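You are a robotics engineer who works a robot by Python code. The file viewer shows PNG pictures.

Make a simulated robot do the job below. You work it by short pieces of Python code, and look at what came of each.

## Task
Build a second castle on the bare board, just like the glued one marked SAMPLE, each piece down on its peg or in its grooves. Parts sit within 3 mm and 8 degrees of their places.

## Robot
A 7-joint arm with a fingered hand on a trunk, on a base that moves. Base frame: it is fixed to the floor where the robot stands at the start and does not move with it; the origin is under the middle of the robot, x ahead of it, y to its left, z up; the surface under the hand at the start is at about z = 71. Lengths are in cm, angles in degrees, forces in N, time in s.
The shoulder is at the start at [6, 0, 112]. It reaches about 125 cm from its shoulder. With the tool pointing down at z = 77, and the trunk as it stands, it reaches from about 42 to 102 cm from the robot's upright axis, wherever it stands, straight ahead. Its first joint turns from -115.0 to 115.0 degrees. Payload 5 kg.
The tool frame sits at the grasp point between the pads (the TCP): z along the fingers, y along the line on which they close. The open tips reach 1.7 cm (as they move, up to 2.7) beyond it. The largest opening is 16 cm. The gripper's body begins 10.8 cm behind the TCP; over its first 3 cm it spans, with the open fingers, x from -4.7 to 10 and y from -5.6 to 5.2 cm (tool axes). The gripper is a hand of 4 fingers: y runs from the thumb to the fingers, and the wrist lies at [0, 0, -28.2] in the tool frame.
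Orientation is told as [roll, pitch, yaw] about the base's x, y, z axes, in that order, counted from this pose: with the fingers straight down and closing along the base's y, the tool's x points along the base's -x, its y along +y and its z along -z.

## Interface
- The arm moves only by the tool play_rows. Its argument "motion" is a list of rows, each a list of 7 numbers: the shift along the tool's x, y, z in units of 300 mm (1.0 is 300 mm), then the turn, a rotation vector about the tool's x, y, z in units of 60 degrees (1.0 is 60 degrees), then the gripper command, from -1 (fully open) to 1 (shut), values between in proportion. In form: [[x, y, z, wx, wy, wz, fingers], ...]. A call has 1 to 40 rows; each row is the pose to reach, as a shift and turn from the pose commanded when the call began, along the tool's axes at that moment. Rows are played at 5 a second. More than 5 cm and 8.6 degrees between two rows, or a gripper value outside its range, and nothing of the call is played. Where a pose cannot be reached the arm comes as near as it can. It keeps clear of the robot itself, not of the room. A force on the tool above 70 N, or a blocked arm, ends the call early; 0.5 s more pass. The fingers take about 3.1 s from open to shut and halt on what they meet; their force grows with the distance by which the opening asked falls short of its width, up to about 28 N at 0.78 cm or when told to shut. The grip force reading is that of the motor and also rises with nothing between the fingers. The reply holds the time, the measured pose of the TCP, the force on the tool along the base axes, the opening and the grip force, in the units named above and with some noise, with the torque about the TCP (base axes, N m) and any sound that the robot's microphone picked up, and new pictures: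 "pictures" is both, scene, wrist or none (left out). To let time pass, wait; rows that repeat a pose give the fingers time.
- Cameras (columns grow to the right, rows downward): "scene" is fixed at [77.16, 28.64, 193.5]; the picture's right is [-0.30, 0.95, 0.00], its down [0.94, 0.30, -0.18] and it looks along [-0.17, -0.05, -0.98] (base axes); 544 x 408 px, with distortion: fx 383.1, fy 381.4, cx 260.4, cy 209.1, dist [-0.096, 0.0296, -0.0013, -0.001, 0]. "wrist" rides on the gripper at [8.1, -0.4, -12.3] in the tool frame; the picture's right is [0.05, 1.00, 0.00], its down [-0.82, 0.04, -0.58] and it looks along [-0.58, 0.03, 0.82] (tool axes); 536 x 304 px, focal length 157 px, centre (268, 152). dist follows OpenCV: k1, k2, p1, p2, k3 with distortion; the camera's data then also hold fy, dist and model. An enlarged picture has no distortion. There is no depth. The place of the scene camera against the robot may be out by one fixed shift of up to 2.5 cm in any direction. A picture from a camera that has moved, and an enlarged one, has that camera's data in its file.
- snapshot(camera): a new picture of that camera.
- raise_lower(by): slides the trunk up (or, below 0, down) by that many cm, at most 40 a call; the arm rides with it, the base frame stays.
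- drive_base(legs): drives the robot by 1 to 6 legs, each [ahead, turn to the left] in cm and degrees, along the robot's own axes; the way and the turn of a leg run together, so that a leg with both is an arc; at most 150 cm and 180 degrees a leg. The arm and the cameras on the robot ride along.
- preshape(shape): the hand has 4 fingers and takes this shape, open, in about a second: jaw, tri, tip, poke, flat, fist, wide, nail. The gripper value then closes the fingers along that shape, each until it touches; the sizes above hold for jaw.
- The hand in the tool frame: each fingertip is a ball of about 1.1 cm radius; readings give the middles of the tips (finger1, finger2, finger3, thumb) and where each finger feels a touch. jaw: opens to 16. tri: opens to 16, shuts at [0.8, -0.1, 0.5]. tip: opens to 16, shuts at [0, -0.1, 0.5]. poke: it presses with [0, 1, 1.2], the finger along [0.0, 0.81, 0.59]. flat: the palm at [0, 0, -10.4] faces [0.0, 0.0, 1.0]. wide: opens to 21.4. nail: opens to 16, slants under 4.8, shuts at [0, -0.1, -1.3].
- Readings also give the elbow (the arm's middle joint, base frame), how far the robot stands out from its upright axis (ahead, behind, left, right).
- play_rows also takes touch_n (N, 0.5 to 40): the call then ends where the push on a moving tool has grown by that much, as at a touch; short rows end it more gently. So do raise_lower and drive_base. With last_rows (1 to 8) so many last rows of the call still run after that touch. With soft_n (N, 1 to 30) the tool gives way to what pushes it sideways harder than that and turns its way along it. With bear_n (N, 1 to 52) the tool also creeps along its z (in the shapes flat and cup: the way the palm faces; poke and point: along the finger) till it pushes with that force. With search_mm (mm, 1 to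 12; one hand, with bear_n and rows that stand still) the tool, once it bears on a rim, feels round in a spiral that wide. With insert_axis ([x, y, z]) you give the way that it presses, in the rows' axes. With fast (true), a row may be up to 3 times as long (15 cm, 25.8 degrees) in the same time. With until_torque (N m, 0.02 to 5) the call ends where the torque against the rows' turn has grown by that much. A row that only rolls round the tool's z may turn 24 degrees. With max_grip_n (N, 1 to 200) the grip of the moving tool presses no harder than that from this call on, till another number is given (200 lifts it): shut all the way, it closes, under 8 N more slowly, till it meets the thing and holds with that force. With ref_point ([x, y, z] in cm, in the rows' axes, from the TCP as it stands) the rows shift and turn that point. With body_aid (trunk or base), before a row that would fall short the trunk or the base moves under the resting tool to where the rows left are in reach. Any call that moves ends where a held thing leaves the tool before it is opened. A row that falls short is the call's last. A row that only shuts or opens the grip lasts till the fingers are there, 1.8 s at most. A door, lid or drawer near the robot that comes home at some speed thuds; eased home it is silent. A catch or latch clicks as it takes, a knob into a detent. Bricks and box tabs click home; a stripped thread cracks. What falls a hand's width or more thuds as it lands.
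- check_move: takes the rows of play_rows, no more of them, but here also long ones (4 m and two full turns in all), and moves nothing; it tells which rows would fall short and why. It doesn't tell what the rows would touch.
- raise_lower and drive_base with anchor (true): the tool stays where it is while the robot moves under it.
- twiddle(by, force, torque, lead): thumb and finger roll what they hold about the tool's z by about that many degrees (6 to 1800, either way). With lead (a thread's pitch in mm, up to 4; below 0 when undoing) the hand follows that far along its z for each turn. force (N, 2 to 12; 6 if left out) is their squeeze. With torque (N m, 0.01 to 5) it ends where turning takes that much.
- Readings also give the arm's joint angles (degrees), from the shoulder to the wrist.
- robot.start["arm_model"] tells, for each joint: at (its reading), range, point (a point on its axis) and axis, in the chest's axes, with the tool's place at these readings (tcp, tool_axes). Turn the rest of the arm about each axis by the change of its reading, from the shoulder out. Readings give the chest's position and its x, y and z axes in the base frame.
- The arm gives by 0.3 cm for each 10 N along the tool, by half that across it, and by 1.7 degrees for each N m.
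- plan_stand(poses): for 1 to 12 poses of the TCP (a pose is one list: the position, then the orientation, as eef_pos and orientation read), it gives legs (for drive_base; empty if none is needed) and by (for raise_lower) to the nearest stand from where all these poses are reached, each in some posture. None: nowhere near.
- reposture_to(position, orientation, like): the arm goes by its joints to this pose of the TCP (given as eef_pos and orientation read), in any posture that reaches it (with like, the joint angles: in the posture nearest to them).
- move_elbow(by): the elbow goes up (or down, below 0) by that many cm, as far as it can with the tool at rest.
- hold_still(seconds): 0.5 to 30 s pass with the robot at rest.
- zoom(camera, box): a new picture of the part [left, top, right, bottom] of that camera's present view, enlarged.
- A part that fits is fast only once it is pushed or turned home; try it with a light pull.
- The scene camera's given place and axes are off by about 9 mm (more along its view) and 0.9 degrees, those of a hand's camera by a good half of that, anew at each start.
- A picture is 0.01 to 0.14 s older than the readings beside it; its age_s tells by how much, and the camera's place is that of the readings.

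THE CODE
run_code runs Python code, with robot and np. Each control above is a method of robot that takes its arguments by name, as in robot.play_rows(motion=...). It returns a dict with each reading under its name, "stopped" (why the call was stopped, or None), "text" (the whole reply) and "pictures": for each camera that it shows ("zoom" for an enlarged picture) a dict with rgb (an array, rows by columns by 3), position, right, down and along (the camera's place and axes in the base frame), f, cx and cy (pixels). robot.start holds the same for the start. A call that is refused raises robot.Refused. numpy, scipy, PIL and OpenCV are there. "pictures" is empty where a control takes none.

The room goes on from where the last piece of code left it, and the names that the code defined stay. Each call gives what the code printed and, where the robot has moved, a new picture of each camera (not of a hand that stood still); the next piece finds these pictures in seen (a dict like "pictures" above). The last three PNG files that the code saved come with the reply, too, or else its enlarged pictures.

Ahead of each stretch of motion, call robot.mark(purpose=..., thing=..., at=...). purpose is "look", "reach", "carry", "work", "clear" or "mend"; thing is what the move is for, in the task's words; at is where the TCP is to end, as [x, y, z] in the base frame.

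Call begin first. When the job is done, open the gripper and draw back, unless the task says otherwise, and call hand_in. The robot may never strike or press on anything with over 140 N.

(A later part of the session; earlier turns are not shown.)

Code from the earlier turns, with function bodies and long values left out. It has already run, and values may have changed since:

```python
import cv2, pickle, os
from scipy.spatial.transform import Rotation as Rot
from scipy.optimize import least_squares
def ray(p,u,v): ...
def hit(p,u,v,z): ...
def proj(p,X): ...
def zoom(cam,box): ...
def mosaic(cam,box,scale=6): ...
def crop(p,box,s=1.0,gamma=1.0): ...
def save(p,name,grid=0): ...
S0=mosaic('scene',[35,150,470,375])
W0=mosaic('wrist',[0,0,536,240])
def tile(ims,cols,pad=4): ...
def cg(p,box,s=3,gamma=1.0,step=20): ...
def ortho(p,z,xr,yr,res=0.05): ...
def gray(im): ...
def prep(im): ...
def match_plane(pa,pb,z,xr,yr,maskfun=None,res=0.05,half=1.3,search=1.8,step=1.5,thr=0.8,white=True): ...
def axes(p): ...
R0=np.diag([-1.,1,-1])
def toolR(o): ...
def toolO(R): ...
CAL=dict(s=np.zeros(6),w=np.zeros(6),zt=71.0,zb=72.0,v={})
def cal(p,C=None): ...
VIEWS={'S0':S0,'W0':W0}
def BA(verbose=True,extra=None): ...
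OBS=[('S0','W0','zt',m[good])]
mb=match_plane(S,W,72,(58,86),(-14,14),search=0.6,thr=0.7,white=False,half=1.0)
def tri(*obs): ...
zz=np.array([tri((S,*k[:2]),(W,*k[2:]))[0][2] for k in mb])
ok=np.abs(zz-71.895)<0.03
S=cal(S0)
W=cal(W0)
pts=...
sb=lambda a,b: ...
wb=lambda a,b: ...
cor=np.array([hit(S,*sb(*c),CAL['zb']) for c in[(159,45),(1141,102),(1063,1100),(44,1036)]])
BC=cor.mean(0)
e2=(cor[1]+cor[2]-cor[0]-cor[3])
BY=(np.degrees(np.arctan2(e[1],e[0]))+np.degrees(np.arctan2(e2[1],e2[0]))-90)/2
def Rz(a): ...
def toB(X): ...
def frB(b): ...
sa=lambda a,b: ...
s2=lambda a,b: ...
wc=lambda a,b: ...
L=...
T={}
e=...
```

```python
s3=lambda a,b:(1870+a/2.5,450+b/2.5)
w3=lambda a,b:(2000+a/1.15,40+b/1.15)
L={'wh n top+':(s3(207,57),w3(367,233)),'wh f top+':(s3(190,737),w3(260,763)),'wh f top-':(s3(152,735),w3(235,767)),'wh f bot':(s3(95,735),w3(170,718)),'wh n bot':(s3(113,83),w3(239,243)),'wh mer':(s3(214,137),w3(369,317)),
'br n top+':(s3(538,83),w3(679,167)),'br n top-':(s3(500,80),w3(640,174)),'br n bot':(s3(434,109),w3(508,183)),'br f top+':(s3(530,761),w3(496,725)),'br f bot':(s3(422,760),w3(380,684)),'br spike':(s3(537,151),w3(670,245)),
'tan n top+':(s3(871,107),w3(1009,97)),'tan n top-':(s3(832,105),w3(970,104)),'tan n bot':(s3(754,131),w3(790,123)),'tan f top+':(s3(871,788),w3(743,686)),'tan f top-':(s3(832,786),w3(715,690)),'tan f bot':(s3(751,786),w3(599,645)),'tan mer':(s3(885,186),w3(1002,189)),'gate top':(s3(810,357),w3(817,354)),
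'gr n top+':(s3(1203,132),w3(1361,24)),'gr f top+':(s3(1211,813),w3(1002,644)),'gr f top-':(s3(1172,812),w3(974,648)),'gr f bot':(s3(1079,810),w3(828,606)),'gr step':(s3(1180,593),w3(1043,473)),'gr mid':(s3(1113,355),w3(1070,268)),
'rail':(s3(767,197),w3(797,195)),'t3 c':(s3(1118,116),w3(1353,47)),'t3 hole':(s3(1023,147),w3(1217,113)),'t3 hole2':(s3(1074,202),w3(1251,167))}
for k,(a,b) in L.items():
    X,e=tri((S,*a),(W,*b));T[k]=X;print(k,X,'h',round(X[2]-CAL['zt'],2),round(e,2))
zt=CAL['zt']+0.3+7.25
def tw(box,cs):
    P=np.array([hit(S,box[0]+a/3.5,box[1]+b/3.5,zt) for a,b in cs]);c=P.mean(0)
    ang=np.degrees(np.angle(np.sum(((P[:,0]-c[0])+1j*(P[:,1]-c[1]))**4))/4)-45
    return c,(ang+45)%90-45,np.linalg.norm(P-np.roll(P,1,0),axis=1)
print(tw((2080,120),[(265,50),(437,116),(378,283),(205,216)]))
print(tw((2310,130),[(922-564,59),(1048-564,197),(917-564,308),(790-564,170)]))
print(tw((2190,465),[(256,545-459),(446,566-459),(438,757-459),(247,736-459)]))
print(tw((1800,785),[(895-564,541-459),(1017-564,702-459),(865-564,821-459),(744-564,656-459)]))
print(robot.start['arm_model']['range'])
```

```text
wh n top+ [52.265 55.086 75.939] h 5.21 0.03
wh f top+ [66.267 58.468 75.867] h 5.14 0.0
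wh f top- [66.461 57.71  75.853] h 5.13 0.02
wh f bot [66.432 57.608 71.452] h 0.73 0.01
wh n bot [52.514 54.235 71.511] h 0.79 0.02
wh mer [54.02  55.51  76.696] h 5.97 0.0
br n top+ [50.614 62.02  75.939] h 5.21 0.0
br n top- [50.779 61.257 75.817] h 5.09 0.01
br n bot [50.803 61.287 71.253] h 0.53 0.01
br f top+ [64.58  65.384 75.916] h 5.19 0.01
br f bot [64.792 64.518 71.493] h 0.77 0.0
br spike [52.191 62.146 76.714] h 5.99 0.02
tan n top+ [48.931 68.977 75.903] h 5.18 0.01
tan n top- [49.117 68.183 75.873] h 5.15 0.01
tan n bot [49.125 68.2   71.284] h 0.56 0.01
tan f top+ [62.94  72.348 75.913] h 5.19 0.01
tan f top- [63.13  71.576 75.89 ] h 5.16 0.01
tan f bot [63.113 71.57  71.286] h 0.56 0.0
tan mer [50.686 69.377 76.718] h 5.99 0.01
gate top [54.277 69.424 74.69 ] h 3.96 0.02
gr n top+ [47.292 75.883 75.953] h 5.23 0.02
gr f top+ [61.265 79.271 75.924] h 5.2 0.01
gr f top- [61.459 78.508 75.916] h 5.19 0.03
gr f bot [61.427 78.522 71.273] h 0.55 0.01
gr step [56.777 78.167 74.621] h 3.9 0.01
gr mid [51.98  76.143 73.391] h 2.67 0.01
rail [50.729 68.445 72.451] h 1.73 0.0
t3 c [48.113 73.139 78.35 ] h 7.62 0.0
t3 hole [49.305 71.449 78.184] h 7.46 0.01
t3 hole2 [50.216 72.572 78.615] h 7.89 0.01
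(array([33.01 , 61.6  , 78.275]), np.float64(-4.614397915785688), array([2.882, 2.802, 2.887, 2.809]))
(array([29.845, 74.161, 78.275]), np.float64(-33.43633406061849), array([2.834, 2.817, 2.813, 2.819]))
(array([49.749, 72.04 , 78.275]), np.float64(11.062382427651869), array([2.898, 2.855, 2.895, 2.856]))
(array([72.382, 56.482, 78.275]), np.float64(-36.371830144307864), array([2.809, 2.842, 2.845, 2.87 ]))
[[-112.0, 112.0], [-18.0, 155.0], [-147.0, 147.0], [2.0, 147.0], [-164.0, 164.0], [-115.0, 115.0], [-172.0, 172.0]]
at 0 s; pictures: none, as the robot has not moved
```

```python
from scipy.spatial.transform import Slerp
LOG=[];ST=dict(r=robot.start,g=-1.0)
# nominal camera mount from the start reading
_Rt=toolR(robot.start['orientation']);_pw=robot.start['pictures']['wrist']
def pose(): 
    r=ST['r'];return np.array(r['eef_pos'],float),toolR(r['orientation'])
def gcmd(w): return float(np.clip(1-w/8.0,-1,1))
def report(r,full=False):
    ST['r']=r;LOG.append({k:v for k,v in r.items() if k!='pictures'})
    ks=['t','eef_pos','orientation','force','width','grasp_force','stopped']
    print(' '.join(f"{k}={r.get(k)}" for k in ks))
    ex={k:v for k,v in r.items() if k not in ks+['pictures','text','moment','shape','fingertips','joint angles','elbow','trunk travel left (down, up)','robot x, y, heading','stands out','chest position','chest axes']}
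    print('   tips',r.get('fingertips'),ex if ex else '')
    if full: print(r['text'])
    return r
def smooth_path(P,rad=4.0):
    P=[np.array(p,float) for p in P];out=[P[0]]
    for i in range(1,len(P)-1):
        a,b,c=P[i-1],P[i],P[i+1];la,lc=np.linalg.norm(b-a),np.linalg.norm(c-b)
        if la<1e-6 or lc<1e-6: continue
        ra=min(rad,la*0.5);rc=min(rad,lc*0.5)
        s=b+(a-b)/la*ra;e=b+(c-b)/lc*rc
        for t in np.linspace(0,1,12): out.append((1-t)**2*s+2*t*(1-t)*b+t*t*e)
    out.append(P[-1]);out=np.array(out)
    L=np.r_[0,np.cumsum(np.linalg.norm(np.diff(out,axis=0),axis=1))]
    return out,L
def plan(wps,R1=None,w=None,step=4.0,rstep=7.0,rad=5.0,rot=(0,1),gspan=(0,1),nmin=2,hold=0):
    p0,Rc=pose()
    pts,L=smooth_path([p0]+list(wps),rad)
    rv=np.zeros(3) if R1 is None else Rot.from_matrix(Rc.T@R1).as_rotvec()
    g0=ST['g'];g1=g0 if w is None else gcmd(w)
    for n in range(nmin,41):
        t=np.arange(n+1)/n;a=min(0.5,3.0/n)
        v=1/(1-a);s=np.where(t<a,v*t*t/(2*a),np.where(t>1-a,1-v*(1-t)**2/(2*a),v*(t-a/2)))
        P=np.stack([np.interp(s*L[-1],L,pts[:,k]) for k in range(3)],1) if L[-1]>1e-9 else np.repeat(pts[:1],n+1,0)
        u=np.clip((s-rot[0])/(rot[1]-rot[0]),0,1);gu=np.clip((s-gspan[0])/(gspan[1]-gspan[0]),0,1)
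        if np.linalg.norm(np.diff(P,axis=0),axis=1).max()<=step and np.diff(u).max()*np.degrees(np.linalg.norm(rv))<=rstep and n*0.2>=abs(g1-g0)*1.5: break
    rows=[np.r_[Rc.T@(P[k]-p0)/30,np.degrees(rv)*u[k]/60,g0+(g1-g0)*gu[k]].tolist() for k in range(1,n+1)]
    rows+=[rows[-1]]*hold
    return rows,g1
def go(wps,R1=None,w=None,call={},**kw):
    rows,g1=plan(wps,R1,w,**kw)
    r=robot.play_rows(motion=rows,pictures='none',**call);ST['g']=g1
    return report(r)
def Ry(yaw,roll=0,pitch=0): return Rz(yaw)@Rot.from_euler('xy',[roll,pitch],degrees=True).as_matrix()@R0
def chk(p,R,w=5):
    p0,Rc=pose()
    return robot.check_move(motion=[np.r_[Rc.T@(np.array(p)-p0)/30,np.degrees(Rot.from_matrix(Rc.T@R).as_rotvec())/60,gcmd(w)].tolist()])['text']
for p,y in [((90.4,31.1,75),9.7),((95.8,25,74),14),((94.9,41.6,73),14),((89.9,48.5,74),14),((29.8,74.2,78),56.6),((54.3,77.3,75),13.6),((80,-5,80),14),((60.5,6.2,80),104.4),((80,-5,80),-75.6)]:
    print(p,y,chk(p,Ry(y)))
robot.mark(purpose='reach',thing='grey lower keep',at=[90.4,31.1,75.0])
report(robot.preshape(shape='tip'),True);
```

```text
(90.4, 31.1, 75) 9.7 every row is in reach
fingertips at the last pose, as now bent (base frame): [[85.8, 39.4, 74.2], [88.7, 39.9, 74.2], [91.7, 40.4, 74.2], [91.8, 21.9, 74.5]]
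(95.8, 25, 74) 14 every row is in reach
fingertips at the last pose, as now bent (base frame): [[90.6, 32.9, 73.2], [93.5, 33.6, 73.2], [96.4, 34.4, 73.2], [97.9, 16.0, 73.5]]
(94.9, 41.6, 73) 14 would fall short: row 1 (row 1: the arm is stretched; short by 2.7 cm and 1.0 degrees; no clear posture reaches the last pose from here; it does with the base 10.0 cm ahead and 0.0 to the left and the trunk moved by -15.0; it does with the tool turned by [26.0, -15.0, 0.0] degrees about the base axes; with body_aid the robot looks for a place from which the rows are in reach)
fingertips at the last pose, as now bent (base frame): [[89.7, 49.5, 72.2], [92.6, 50.2, 72.2], [95.5, 51.0, 72.2], [97.0, 32.6, 72.5]]
(89.9, 48.5, 74) 14 would fall short: row 1 (row 1: the arm is stretched; short by 1.0 cm and 0.0 degrees; no clear posture reaches the last pose from here; it does with the base 10.0 cm ahead and 0.0 to the left; it does with the tool turned by [26.0, -15.0, 0.0] degrees about the base axes; with body_aid the robot looks for a place from which the rows are in reach)
fingertips at the last pose, as now bent (base frame): [[84.7, 56.4, 73.2], [87.6, 57.1, 73.2], [90.5, 57.9, 73.2], [92.0, 39.5, 73.5]]
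(29.8, 74.2, 78) 56.6 every row is in reach
fingertips at the last pose, as now bent (base frame): [[20.5, 76.5, 77.3], [22.1, 79.0, 77.3], [23.8, 81.5, 77.3], [37.3, 69.0, 77.6]]
(54.3, 77.3, 75) 13.6 every row is in reach
fingertips at the last pose, as now bent (base frame): [[49.1, 85.2, 74.3], [52.0, 85.9, 74.3], [55.0, 86.7, 74.3], [56.3, 68.3, 74.6]]
(80, -5, 80) 14 every row is in reach
fingertips at the last pose, as now bent (base frame): [[74.8, 2.9, 79.2], [77.7, 3.6, 79.2], [80.6, 4.4, 79.2], [82.1, -14.0, 79.5]]
(60.5, 6.2, 80) 104.4 every row is in reach
fingertips at the last pose, as now bent (base frame): [[52.4, 0.9, 79.2], [51.6, 3.9, 79.2], [50.9, 6.8, 79.2], [69.3, 8.4, 79.5]]
(80, -5, 80) -75.6 every row is in reach
fingertips at the last pose, as now bent (base frame): [[87.8, 0.0, 79.2], [88.6, -2.9, 79.2], [89.3, -5.8, 79.2], [70.9, -7.4, 79.5]]
t=0.9 eef_pos=[61.98, 35.22, 97.26] orientation=[-0.1, -0.1, 0.0] force=[0.0, -0.7, -1.6] width=15.99 grasp_force=0.1 stopped=None
   tips [[2.96, 12.27, -1.32], [-0.01, 9.04, 0.71], [-2.97, 12.36, -1.34], [0.0, -9.34, 0.4]] 
t: 0.9
eef_pos: [61.98, 35.22, 97.26]
orientation: [-0.1, -0.1, 0.0]
force: [0.0, -0.7, -1.6]
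moment: [0.0, -0.03, 0.03]
width: 15.99
grasp_force: 0.1
shape: tip
fingertips: [[2.96, 12.27, -1.32], [-0.01, 9.04, 0.71], [-2.97, 12.36, -1.34], [0.0, -9.34, 0.4]]
joint angles: [-24.8, 30.5, 9.7, 101.8, -6.7, 48.2, -52.4]
elbow: [31.79, 12.82, 152.93]
trunk travel left (down, up): [-47.5, 51.5]
robot x, y, heading: [-0.01, 0.11, -0.2]
stands out: [68.7, 31.0, 48.9, 35.0]
chest position: [-0.03, 0.03, 112.01]
chest axes: [[1.0, 0.0, -0.0001], [0.0, 1.0, -0.0002], [0.0001, 0.0002, 1.0]]
at 1 s; pictures: scene, wrist
```

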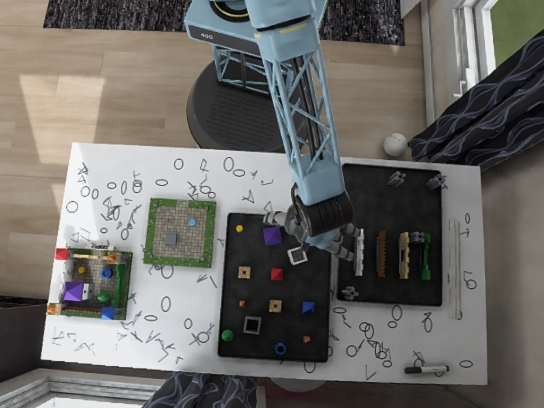

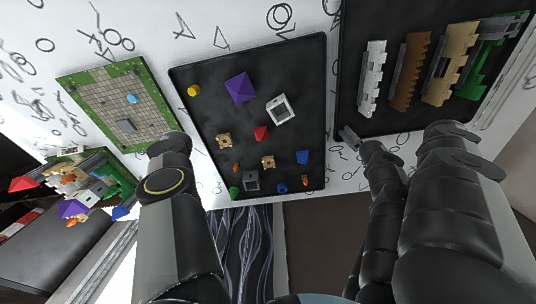

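```python
go([(90.37,31.14,81.5)],Ry(9.7),w=7.5)
NV=[0]
def wview(box=(0,0,536,240),keep=True):
    p=mosaic('wrist',box);p['kind']='wrist';NV[0]+=1;p['id']='W%d'%NV[0]
    p['tcp'],p['R']=pose();p['tips']=np.array(ST['r']['fingertips'])
    if keep: VIEWS[p['id']]=p
    return p
def sview(box):
    p=mosaic('scene',box);p['kind']='scene';p['id']='S';return p
W1=wview((0,0,536,304))
save(crop(W1,[0,0,W1['rgb'].shape[1],W1['rgb'].shape[0]],0.45,0.8),'a.png')
print(ST['r']['text'])
```

```text
t=3.8 eef_pos=[90.36, 30.97, 81.47] orientation=[0.0, 0.0, 9.5] force=[-0.1, -0.4, 0.4] width=6.69 grasp_force=0.0 stopped=None
   tips [[3.04, 11.93, -1.04], [-0.03, 4.05, 0.5], [-2.97, 11.92, -1.08], [0.03, -4.9, 0.35]] {"joints allow a turn about the tool's z of": [270.0, -110.0]}
t: 3.8
eef_pos: [90.36, 30.97, 81.47]
orientation: [0.0, 0.0, 9.5]
force: [-0.1, -0.4, 0.4]
moment: [0.0, -0.03, 0.0]
width: 6.69
grasp_force: 0.0
shape: tip
fingertips: [[3.04, 11.93, -1.04], [-0.03, 4.05, 0.5], [-2.97, 11.92, -1.08], [0.03, -4.9, 0.35]]
joint angles: [-15.5, 66.7, 10.9, 52.7, -11.4, 61.6, -74.1]
elbow: [51.72, 13.7, 128.14]
joints allow a turn about the tool's z of: [270.0, -110.0]
trunk travel left (down, up): [-47.5, 51.5]
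robot x, y, heading: [-0.01, 0.11, -0.2]
stands out: [96.7, 31.0, 44.8, 35.0]
chest position: [-0.04, 0.02, 112.01]
chest axes: [[1.0, 0.0, 0.0], [0.0, 1.0, -0.0002], [0.0, 0.0002, 1.0]]
at 4 s; pictures: scene, wrist, a.png
```

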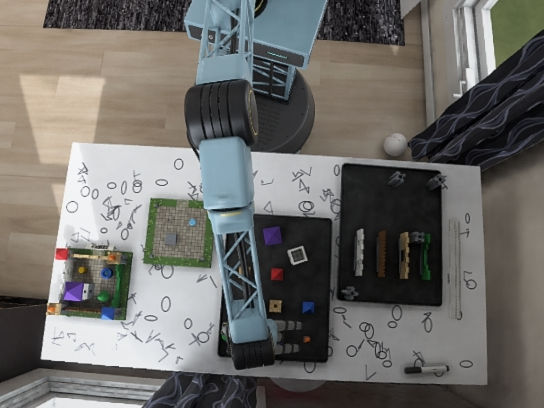

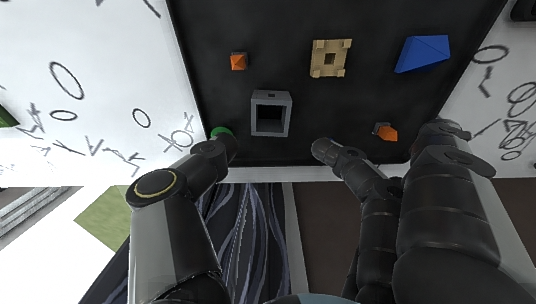

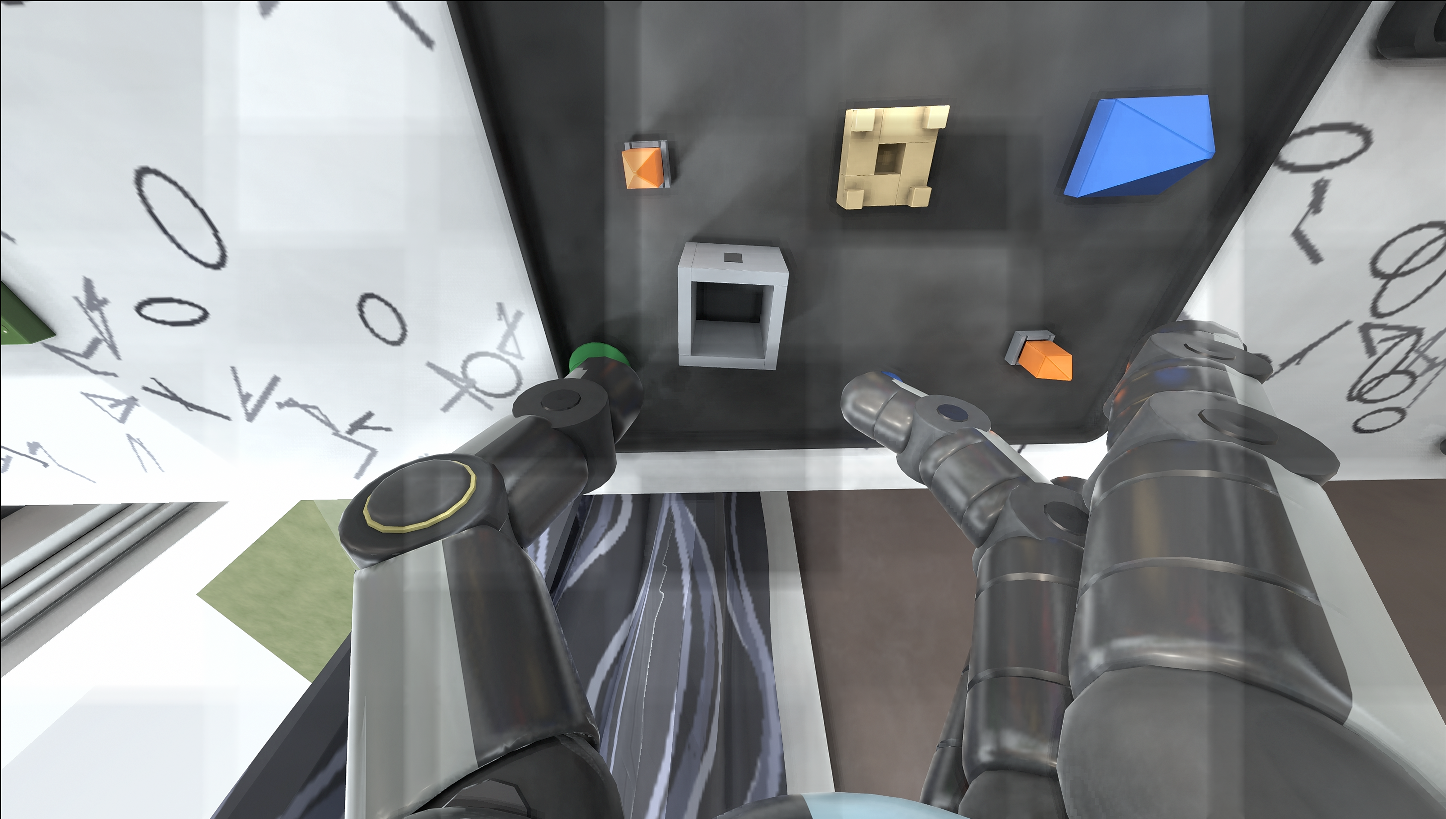

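```python
def addview(p,planes=('zt',),ba=True,search=0.8,ref='S0'):
    c=cal(p);Sr=cal(VIEWS[ref]);x,y=p['position'][:2]
    for pl in planes:
        if pl=='zt':
            def mf(X):
                b=toB(X);return max(abs(b[0]),abs(b[1]))>12
            m=match_plane(c,Sr,CAL['zt'],(x-15,x+35),(y-45,y+45),mf,search=search,thr=0.85,half=1.0)
        else:
            def mf(X):
                b=toB(X);return max(abs(b[0]),abs(b[1]))<10
            m=match_plane(c,Sr,CAL['zb'],(BC[0]-15,BC[0]+15),(BC[1]-15,BC[1]+15),mf,search=min(search,0.45),thr=0.8,half=0.9,white=False,step=1.0)
        m=m[:,[2,3,0,1]]
        if len(m)>=6: OBS.append((ref,p['id'],pl,m))
        else: print('few matches',pl,len(m))
    if ba: BA()
addview(W1)
S=cal(S0);W=cal(W0)
```

```text
scene [-0.067 -0.105 -2.097  0.134  0.771 -0.391] +- [0.421 0.379 0.366 0.129 0.133 0.139]
wrist [-0.205  0.085  0.009  0.338 -0.517  0.154] +- [0.303 0.322 0.322 0.053 0.088 0.123]
zt,zb [71.444 72.636] [0.327 0.327]
('S0', 'W0', 'zt') 61 med 0.014 [-0.009 -0.005 -0.01  -0.043  0.04  -0.001]
('S0', 'W0', 'zb') 80 med 0.0079 [-0.009 -0.005 -0.01  -0.043  0.04  -0.001]
('S0', 'W1', 'zt') 34 med 0.0075 [ 0.009  0.005  0.01   0.04  -0.027 -0.009]
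at 4 s; pictures: none, as the robot has not moved
```

```python
def sphere_outline(p,c,r,n=60):
    d=c-p['position'];D=np.linalg.norm(d);d/=D
    a=np.cross(d,[0.3,0.2,1]);a/=np.linalg.norm(a);b=np.cross(d,a)
    rr=r*np.sqrt(1-(r/D)**2);cc=c-d*r*r/D;t=np.linspace(0,2*np.pi,n)
    return proj(p,cc+rr*(np.outer(np.cos(t),a)+np.outer(np.sin(t),b)))
def dots(im,uv,col=(255,0,0),r=1):
    for u,v in np.atleast_2d(uv):
        if abs(u)<1e4 and abs(v)<1e4: cv2.circle(im,(int(round(u*8)),int(round(v*8))),int(r*8),col,-1,cv2.LINE_AA,3)
c=cal(W1);q=crop(c,[1130,700,2260,1150],1.25,0.6)
for t in W1['tips']:
    dots(q['rgb'],sphere_outline(q,W1['tcp']+W1['R']@t,1.1))
save(q,'a.png')
```

```text
at 4 s; pictures: a.png
```

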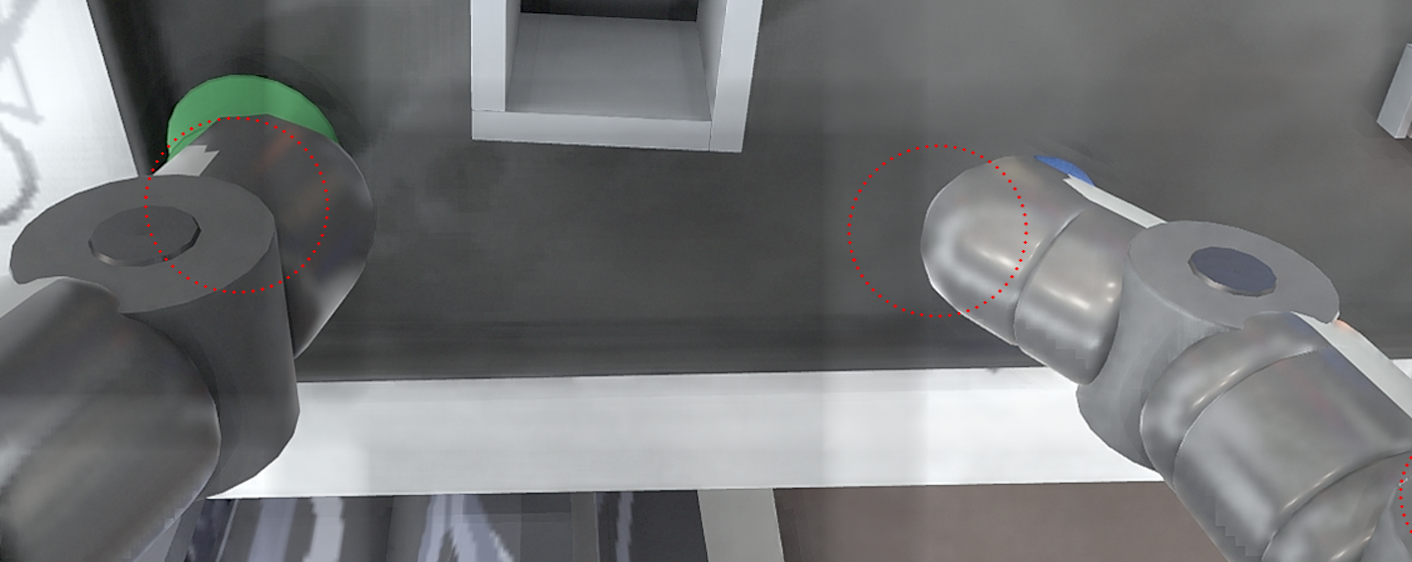

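```python
r=robot.check_move(motion=[[0,0,0,0,0,0,ST['g']]]);print(r)
r=robot.snapshot(camera='wrist');p=r['pictures']['wrist'];print({k:v for k,v in p.items() if k!='rgb'});print({k:W1[k] for k in('position','right','down','along')})
p0,Rc=pose();print(np.array([p0+Rc@t for t in W1['tips']]))
```

```text
{'stopped': None, 'text': 'every row is in reach\nfingertips at the last pose, as now bent (base frame): [[85.2, 42.5, 82.5], [89.5, 35.4, 80.8], [91.1, 43.5, 82.5], [91.1, 26.1, 81.0]]', 'every row is in reach': '', 'fingertips at the last pose, as now bent (base frame)': [[85.2, 42.5, 82.5], [89.5, 35.4, 80.8], [91.1, 43.5, 82.5], [91.1, 26.1, 81.0]], 'pictures': {}}
{'position': array([82.33, 29.2 , 93.68]), 'right': array([-0.215,  0.977, -0.001]), 'down': array([0.798, 0.177, 0.576]), 'along': array([ 0.563,  0.123, -0.817]), 'f': 156.6, 'cx': 268.0, 'cy': 152.0, 'age_s': 0.034}
{'position': array([82.33, 29.2 , 93.68]), 'right': array([-0.215,  0.977, -0.001]), 'down': array([0.798, 0.177, 0.576]), 'along': array([ 0.563,  0.123, -0.817])}
[[85.393 42.235 82.51 ]
 [89.721 34.969 80.97 ]
 [91.322 43.217 82.55 ]
 [91.139 26.132 81.12 ]]
at 4 s; pictures: scene, wrist
```

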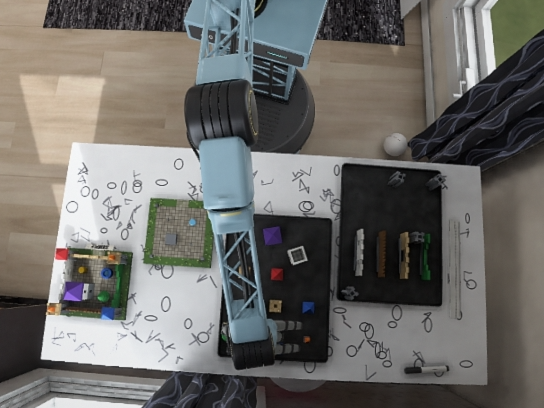

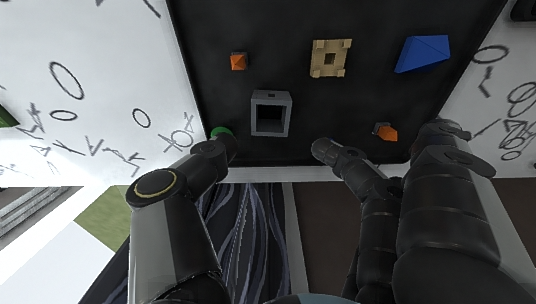

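```python
report(robot.hold_still(seconds=0.5))
p=robot.snapshot(camera='wrist')['pictures']['wrist'];print({k:v for k,v in p.items() if k!='rgb'})
for r,pp in((robot.start,robot.start['pictures']['wrist']),(ST['r'],p)):
    R=toolR(r['orientation']);print(R.T@(pp['position']-r['eef_pos']),Rot.from_matrix(R.T@axes(pp)).as_rotvec(degrees=True))
```

```text
t=4.4 eef_pos=[90.36, 30.97, 81.48] orientation=[0.0, -0.1, 9.5] force=[0.5, 0.3, 0.1] width=7.44 grasp_force=0.0 stopped=None
   tips [[2.98, 12.49, -1.47], [-0.04, 4.79, 0.58], [-3.03, 12.51, -1.55], [0.08, -4.99, 0.38]] {'mean force': [-0.26, -0.06, -0.23]}
{'position': array([82.32, 29.21, 93.68]), 'right': array([-0.215,  0.977, -0.002]), 'down': array([0.798, 0.176, 0.577]), 'along': array([ 0.564,  0.123, -0.817]), 'f': 156.6, 'cx': 268.0, 'cy': 152.0, 'age_s': 0.043}
[  8.369  -0.491 -12.204] [-28.202 -26.712  84.075]
[  8.199  -0.409 -12.214] [-27.951 -26.688  84.091]
at 4 s; pictures: scene, wrist
```

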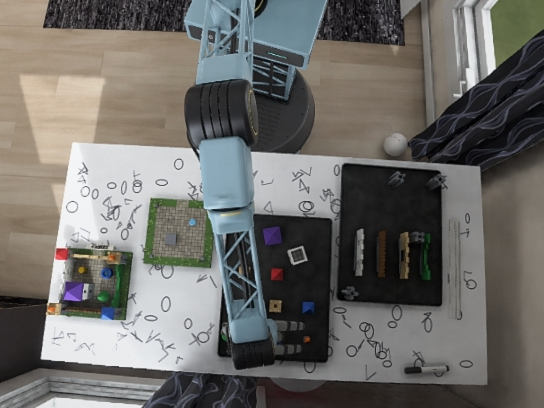

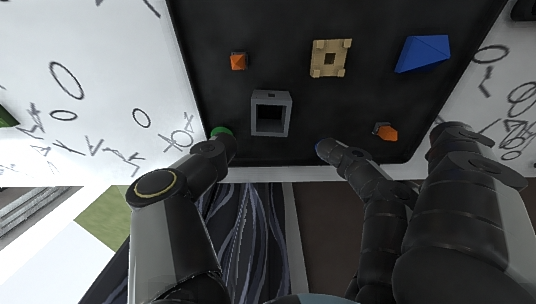

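```python
MOUNT=[ (robot.start,{k:v for k,v in robot.start['pictures']['wrist'].items() if k!='rgb'}),(ST['r'],{k:v for k,v in p.items() if k!='rgb'})]
Mn=Rot.from_rotvec([-28.05,-26.70,84.08],degrees=True).as_matrix();tn=np.array([8.13,-0.4,-12.26])
def tool_from(p):
    R=axes(p)@Mn.T;return p['position']-R@tn,R
def wview(box=(0,0,536,240),keep=True):
    p=mosaic('wrist',box);p['kind']='wrist';NV[0]+=1;p['id']='W%d'%NV[0]
    p['tcp'],p['R']=tool_from(p);p['tips']=np.array(ST['r']['fingertips'])
    MOUNT.append((ST['r'],{k:v for k,v in p.items() if k!='rgb'}))
    if keep: VIEWS[p['id']]=p
    return p
W2=wview((170,40,400,190))
print(W2['tcp'],toolO(W2['R']))
c=cal(W2);cc=proj(c,W2['tcp']);q=crop(c,[cc[0]-500,cc[1]-200,cc[0]+500,cc[1]+150],1.3,0.6)
for t,rad in zip(W2['tips'],(1.1,1.1,1.1,1.3)):
    dots(q['rgb'],sphere_outline(q,W2['tcp']+W2['R']@t,rad))
save(q,'a.png')

# ---- models: convex solids + edges
def box(x0,x1,y0,y1,z0,z1): return np.array([[x,y,z] for x in(x0,x1) for y in(y0,y1) for z in(z0,z1)],float)
from scipy.spatial import ConvexHull
def loop(P): return [(np.array(P[i],float),np.array(P[(i+1)%len(P)],float)) for i in range(len(P))]
def sq(a,z,b=None,c=(0,0)):
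    b=a if b is None else b
    return [(c[0]-a,c[1]-b,z),(c[0]+a,c[1]-b,z),(c[0]+a,c[1]+b,z),(c[0]-a,c[1]+b,z)]
def ups(A,B): return [(np.array(a,float),np.array(b,float)) for a,b in zip(A,B)]
def circ(r,z,n=32): return [(r*np.cos(t),r*np.sin(t),z) for t in np.arange(n)*2*np.pi/n]
def tube(a,i,z0,z1): return [box(-a,-i,-a,a,z0,z1),box(i,a,-a,a,z0,z1),box(-a,a,-a,-i,z0,z1),box(-a,a,i,a,z0,z1)]
def m_keep(a=2.3,i=1.75,h=4.2):
    return dict(solids=tube(a,i,0,h),edges=loop(sq(a,0))+loop(sq(a,h))+loop(sq(i,h))+ups(sq(a,0),sq(a,h)))
def sample_edges(M,ds=0.12):
    P=[];D=[];E=[]
    for k,(a,b) in enumerate(M['edges']):
        L=np.linalg.norm(b-a)
        n=M.get('n',{}).get(k) or max(1,int(L/ds))
        for t in (np.arange(n)+0.5)/n: E.append((k,t))
    return E
def edge_pts(M,E):
    A=np.array([e[0] for e in M['edges']]);B=np.array([e[1] for e in M['edges']])
    k=np.array([e[0] for e in E]);t=np.array([e[1] for e in E])[:,None]
    D=(B-A)[k];return A[k]+t*D,D/np.linalg.norm(D,axis=1,keepdims=True)
def visible(solids,P,cam,eps=0.02):
    vis=np.ones(len(P),bool);d=cam-P
    for V in solids:
        H=ConvexHull(V).equations
        num=-(P@H[:,:3].T+H[:,3]+eps);den=d@H[:,:3].T
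        with np.errstate(divide='ignore',invalid='ignore'): t=num/den
        lo=np.where(den<0,t,-np.inf).max(1);hi=np.where(den>0,t,np.inf).min(1)
        vis&=~((np.maximum(lo,0)<np.minimum(hi,1)))
    return vis
def PR(x): return Rot.from_euler('z',x[3],degrees=True).as_matrix() if len(x)==4 else Rot.from_euler('xyz',[x[4],x[5],x[3]],degrees=True).as_matrix()
def finger_mask(p,X):
    ok=np.ones(len(X),bool)
    if 'tips' not in p: return ok
    for k,t in enumerate(p['tips']):
        sg=-1 if k==3 else 1
        for s in np.linspace(0,1,7):
            c=p['tcp']+p['R']@(t+s*np.array([0,sg*(3.0 if k in(1,3) else 0),-4.5]))
            d=X-p['position'];L=np.linalg.norm(d,axis=1);u=d/L[:,None];a=u@(c-p['position'])
            dist=np.linalg.norm(c-p['position']-a[:,None]*u,axis=1)
            ok&=~((dist<(1.35 if k==3 else 1.2)+0.3*s)&(a<L+0.3))
    return ok
from scipy.ndimage import map_coordinates
def fit(mfun,x0,views,sig,dims={},dsig={},radii=(0.35,0.18,0.08,0.05),show=None,mask=None,verbose=True,scale=None,thr=0.035,occ=None,margin=1.0):
    """x=[x,y,z,yaw,roll,pitch]; sig: prior sigmas"""
    x0=np.r_[x0,np.zeros(6-len(x0))];names=list(dsig)
    y0=np.r_[x0,[dims[n] for n in names]];sg=np.r_[sig,[dsig[n] for n in names]];y=y0.copy()
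    mk=lambda y:mfun(**{**dims,**dict(zip(names,y[6:]))})
    E=sample_edges(mk(y));ims=[]
    for v in views:
        P,_=edge_pts(mk(y),E);uv=proj(v,P@PR(y[:6]).T+y[:3]);mg=int(1.5*v['f']/np.linalg.norm(y[:3]-v['position']))+10
        l,t=np.maximum(uv.min(0).astype(int)-mg,0);r,b=uv.max(0).astype(int)+mg
        im=cv2.GaussianBlur(np.log(v['rgb'][t:b,l:r].astype(np.float32)+25),(0,0),0.9);ims.append((im,l,t))
    for rad in radii:
        M=mk(y);R=PR(y[:6]);P,D=edge_pts(M,E);X=P@R.T+y[:3];ob=[]
        for v,(im,l,t) in zip(views,ims):
            vis=visible(M['solids'],P,R.T@(v['position']-y[:3]))&finger_mask(v,X)
            if occ: vis&=visible(occ,X,v['position'])
            if mask is not None: vis&=mask(P,X,v)
            uv=proj(v,X);tg=proj(v,X+0.01*D@R.T)-uv;ln=np.linalg.norm(tg,axis=1);tg/=ln[:,None]+1e-12
            pp=v['f']/((X-v['position'])@v['along']);vis&=ln>0.003*pp
            vis&=(uv[:,0]>4)&(uv[:,1]>4)&(uv[:,0]<v['rgb'].shape[1]-4)&(uv[:,1]<v['rgb'].shape[0]-4)
            idx=np.where(vis)[0]
            if len(idx)==0: ob.append((idx,np.zeros((0,2)),np.zeros((0,2)),np.zeros(0)));continue
            nr=np.c_[-tg[idx,1],tg[idx,0]];rp=max(2.0,rad*np.median(pp));s=np.arange(-np.ceil(rp)-1,np.ceil(rp)+1.01,0.5)
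            prof=0
            for o in(-1.5,0,1.5):
                Q=uv[idx,None]+s[None,:,None]*nr[:,None]+o*tg[idx,None]-[l,t]
                prof=prof+np.stack([map_coordinates(im[...,c],[Q[...,1],Q[...,0]],order=1,mode='nearest') for c in range(3)],-1)/3
            G=np.linalg.norm(prof[:,2:]-prof[:,:-2],axis=-1);ss=s[1:-1]
            pk=np.zeros_like(G);pk[:,1:-1]=np.where((G[:,1:-1]>=G[:,:-2])&(G[:,1:-1]>G[:,2:])&(G[:,1:-1]>thr),np.sqrt(G[:,1:-1]),0)
            j=(pk*np.exp(-0.5*(ss/rp*1.2)**2)).argmax(1);a=np.arange(len(idx));good=pk[a,j]>0;j=np.clip(j,1,len(ss)-2)
            den=G[a,j-1]-2*G[a,j]+G[a,j+1];off=ss[j]+0.5*np.where(den<-1e-9,(G[a,j-1]-G[a,j+1])/(2*den-1e-12),0)
            ob.append((idx[good],(uv[idx]+off[:,None]*nr)[good],nr[good],pp[idx][good]))
        sc=max(rad/4,0.012)
        def res(y,raw=False):
            P,_=edge_pts(mk(y),E);X=P@PR(y[:6]).T+y[:3]
            r=np.concatenate([((proj(v,X[i])-u)*n).sum(1)/pp for v,(i,u,n,pp) in zip(views,ob)])
            if raw: return r
            q=r/sc;return np.r_[np.sign(q)*np.sqrt(np.log1p(q*q))*0.5,(y-y0)/sg]
        so=least_squares(res,y,x_scale=np.minimum(sg,1.0));y=so.x
    r=res(y,True);sd=np.sqrt(np.diag(np.linalg.inv(so.jac.T@so.jac)))
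    if verbose: print('fit',y[:6].round(3),dict(zip(names,y[6:].round(3).tolist())),'n',len(r),'inl %.2f'%(np.abs(r)<0.025).mean(),'sd',sd[:6].round(3))
    if show:
        M=mk(y);R=PR(y[:6]);P,_=edge_pts(M,E);X=P@R.T+y[:3];out=[]
        for v,(i,u,n,pp) in zip(views,ob):
            uv=proj(v,X);mg=margin*v['f']/np.linalg.norm(y[:3]-v['position']);l,t=uv.min(0)-mg;r_,b=uv.max(0)+mg
            q=crop(v,[l,t,r_,b],(scale or 480)/max(r_-l,b-t),0.7)
            vis=visible(M['solids'],P,R.T@(v['position']-y[:3]));dots(q['rgb'],proj(q,X[vis]),(0,255,255),0.6);dots(q['rgb'],proj(q,X[i]),(255,0,0),0.9);out.append(q['rgb'])
        save(tile(out,len(out)),show)
    return y
S=cal(S0);W=cal(W0)
y=fit(m_keep,[90.1,31.0,71.95,9.4],[S,cal(W1),W],[1,1,1,3,1,1],dims=dict(a=2.3,i=1.75,h=4.2),dsig=dict(a=.2,i=.2,h=.3),show='b.png')
```

```text
[90.281 30.934 81.424] [-0.055 -0.03   9.485]
fit [90.189 30.697 71.387  8.952 -1.43   1.617] {'a': 2.297, 'i': 1.733, 'h': 4.799} n 814 inl 0.69 sd [0.005 0.003 0.011 0.062 0.044 0.078]
at 4 s; pictures: a.png, b.png
```

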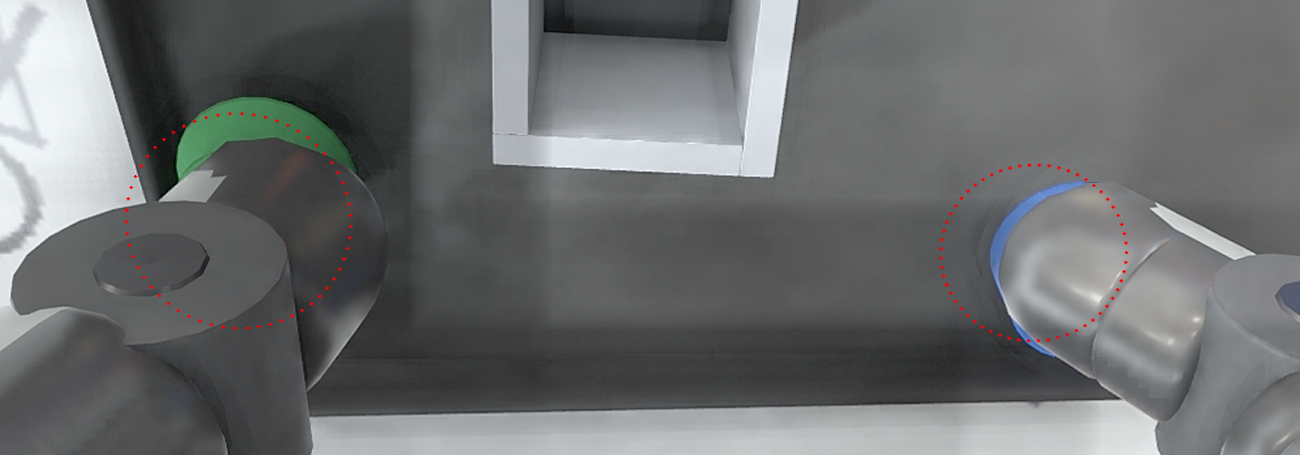

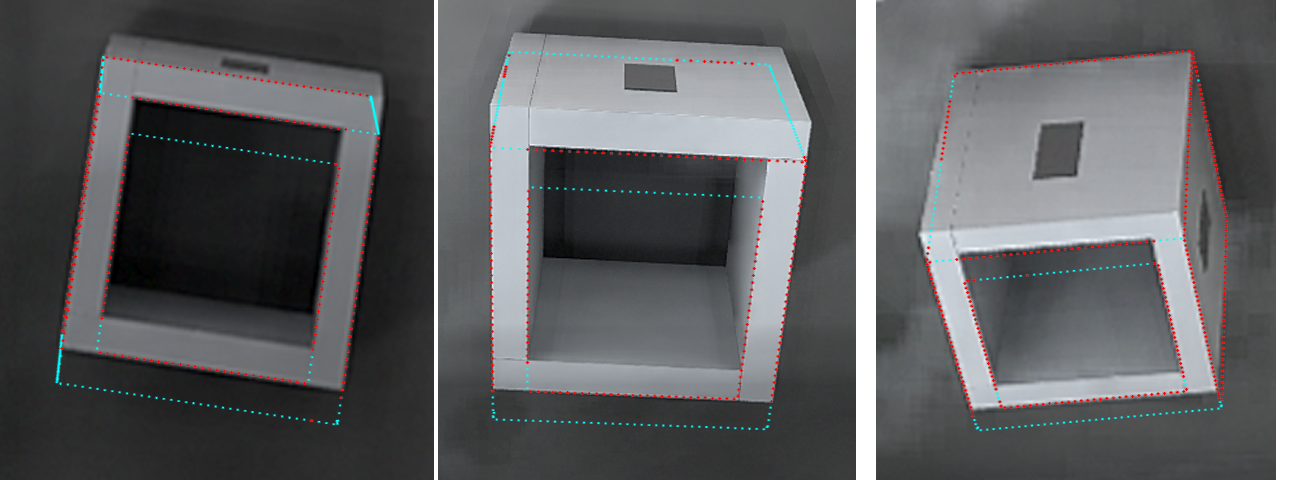

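```python
c=cal(W2);cc=proj(c,W2['tcp'])
TIPOBS=[('W2',1,np.array([cc[0]-500+1085/1.3,cc[1]-200+268/1.3])),('W2',3,np.array([cc[0]-500+278/1.3,cc[1]-200+242/1.3]))]
def tip_extra(C):
    r=[]
    for i,k,uv in TIPOBS:
        v=VIEWS[i];c=cal({a:b for a,b in v.items() if a not in('rgb','id')},C)
        r+=list((proj(c,v['tcp']+v['R']@v['tips'][k])-uv)/5.0)
    return np.array(r)
_BA=BA
def BA(verbose=True): _BA(verbose,extra=tip_extra)
BA()
W0['tcp'],W0['R']=tool_from(W0);W0['tips']=np.array(robot.start['fingertips'])
c=cal(W0);q=crop(c,[850,600,2650,1200],0.75,0.6)
for t,rad in zip(W0['tips'],(1.1,1.1,1.1,1.3)):
    dots(q['rgb'],sphere_outline(q,W0['tcp']+W0['R']@t,rad))
c=cal(W2);cc=proj(c,W2['tcp']);q2=crop(c,[cc[0]-500,cc[1]-200,cc[0]+500,cc[1]+150],1.3,0.6)
for t,rad in zip(W2['tips'],(1.1,1.1,1.1,1.3)):
    dots(q2['rgb'],sphere_outline(q2,W2['tcp']+W2['R']@t,rad))
save(tile([q['rgb'],q2['rgb']],1),'a.png')
S=cal(S0);W=cal(W0)
G=np.array([tri((S,*s2(*a)),(W,*wc(*b)))[0] for a,b in[((371,277),(566,1077)),((547,526),(732,1166)),((577,306),(712,1065)),((339,494),(595,1176))]]);print(G)
y=fit(m_keep,[*G.mean(0)[:2],G.mean(0)[2]-4.25,9.4],[S,cal(W1),W],[1,1,1,3,1,1],dims=dict(a=2.3,i=1.75,h=4.25),dsig=dict(a=.2,i=.2,h=.3),radii=(0.25,0.12,0.06),show='b.png')
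```

```text
scene [-0.119 -0.594 -2.244  0.109  0.718 -0.366] +- [0.28  0.266 0.189 0.129 0.128 0.102]
wrist [-0.74  -0.147  0.269  0.331 -0.512  0.131] +- [0.059 0.057 0.15  0.053 0.071 0.097]
zt,zb [71.036 72.232] [0.135 0.135]
('S0', 'W0', 'zt') 61 med 0.0144 [-0.002 -0.002  0.002 -0.041  0.033  0.001]
('S0', 'W0', 'zb') 80 med 0.0086 [-0.002 -0.002  0.002 -0.041  0.033  0.001]
('S0', 'W1', 'zt') 34 med 0.0078 [ 0.002  0.002 -0.002  0.041 -0.021 -0.004]
[[87.898 27.595 75.75 ]
 [91.76  32.848 75.709]
 [87.135 32.128 75.754]
 [92.476 28.322 75.714]]
fit [89.842 30.2   71.536  9.075 -0.152 -0.051] {'a': 2.31, 'i': 1.735, 'h': 4.209} n 1078 inl 0.95 sd [0.004 0.004 0.009 0.051 0.07  0.057]
at 4 s; pictures: a.png, b.png
```

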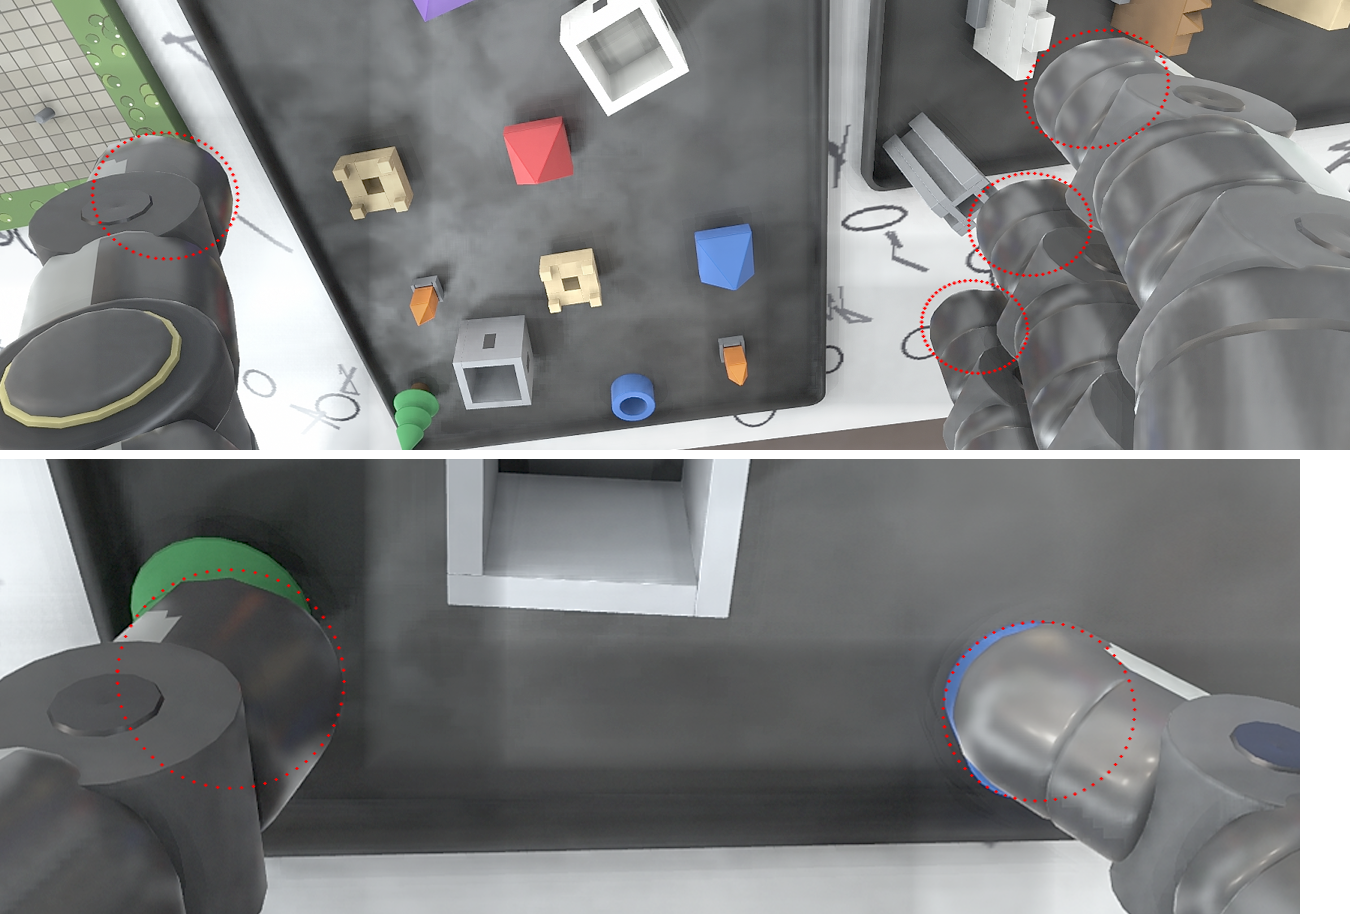

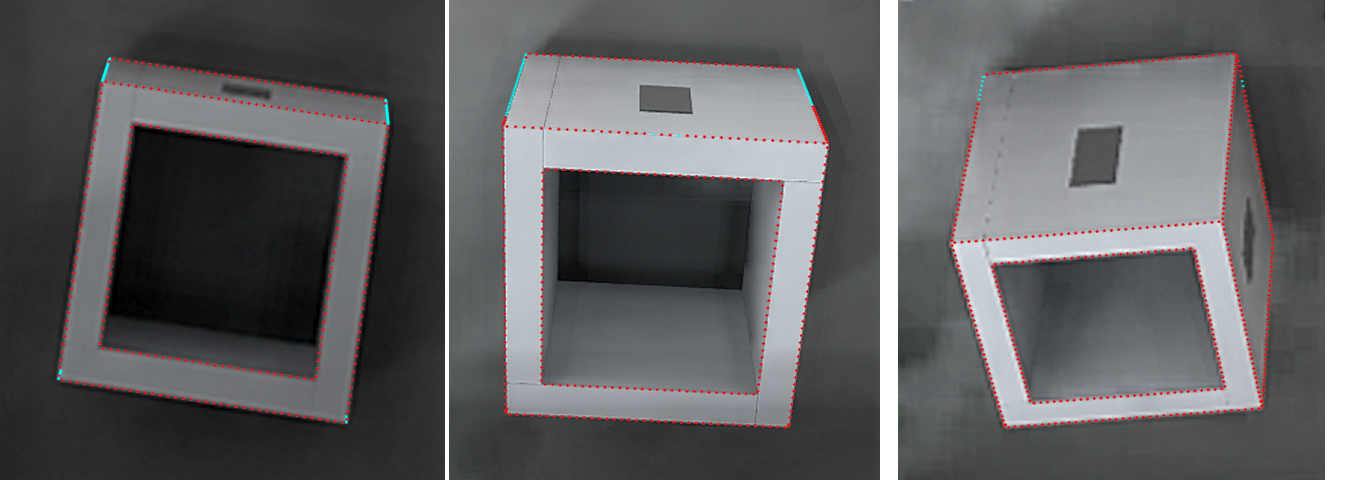

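```python
def pose():
    p=robot.snapshot(camera='wrist')['pictures']['wrist'];return tool_from(p)
def setboard():
    global BC,BY,S,W
    S=cal(S0);W=cal(W0)
    cor=np.array([hit(S,*sb(*c),CAL['zb']) for c in[(159,45),(1141,102),(1063,1100),(44,1036)]])
    BC=cor.mean(0);e=(cor[2]+cor[3]-cor[0]-cor[1]);e2=(cor[1]+cor[2]-cor[0]-cor[3])
    BY=(np.degrees(np.arctan2(e[1],e[0]))+np.degrees(np.arctan2(e2[1],e2[0]))-90)/2
setboard();print(BC,BY)
def grip(f=15,n=2):
    r=robot.play_rows(motion=[[0,0,0,0,0,0,1.0]]*n,max_grip_n=f,pictures='none');ST['g']=1.0
    return report(r)
DK=dict(a=2.31,i=1.735,h=4.21)
KP=y[:6].copy()
robot.mark(purpose='reach',thing='grey lower keep',at=[KP[0],KP[1],75.0])
go([(KP[0],KP[1],78.8),(KP[0],KP[1],75.0)],Ry(KP[3]),step=2.0)
print(pose()[0])
grip(15)
V=wview((170,40,400,200));print(V['tcp'],toolO(V['R']))
y=fit(m_keep,KP,[cal(V)],[.3,.3,.3,3,3,3],dims=DK,radii=(0.3,0.15,0.06),show='a.png',scale=700,margin=2.5)
```

```text
[69.915  0.03  72.232] 14.009397840567551
t=5.9 eef_pos=[89.77, 30.42, 75.03] orientation=[0.0, 0.0, 9.5] force=[0.4, 0.1, 0.0] width=7.45 grasp_force=0.0 stopped=None
   tips [[2.98, 12.49, -1.47], [-0.04, 4.79, 0.58], [-3.03, 12.51, -1.55], [0.08, -4.99, 0.38]] {"joints allow a turn about the tool's z of": [270.0, -110.0]}
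[89.614 30.33  74.989]
t=8.2 eef_pos=[89.78, 30.42, 75.06] orientation=[0.0, -0.1, 9.5] force=[0.7, -0.4, 0.6] width=4.19 grasp_force=14.7 stopped=None
   tips [[2.95, 10.94, -0.17], [0.01, 2.92, 0.62], [-2.99, 10.93, -0.23], [0.01, -3.32, 0.38]] {'mean force': [0.14, -0.09, 0.03], 'touch': [None, [-0.03, 2.19, 0.61], None, [-0.09, -2.41, 0.36]], "joints allow a turn about the tool's z of": [270.0, -110.0]}
[89.637 30.327 75.018] [0.039 0.019 9.52 ]
fit [89.703 30.329 71.642  9.202 -0.111  0.005] {} n 372 inl 0.99 sd [0.007 0.009 0.009 0.105 0.131 0.089]
at 8 s; pictures: scene, wrist, a.png
```

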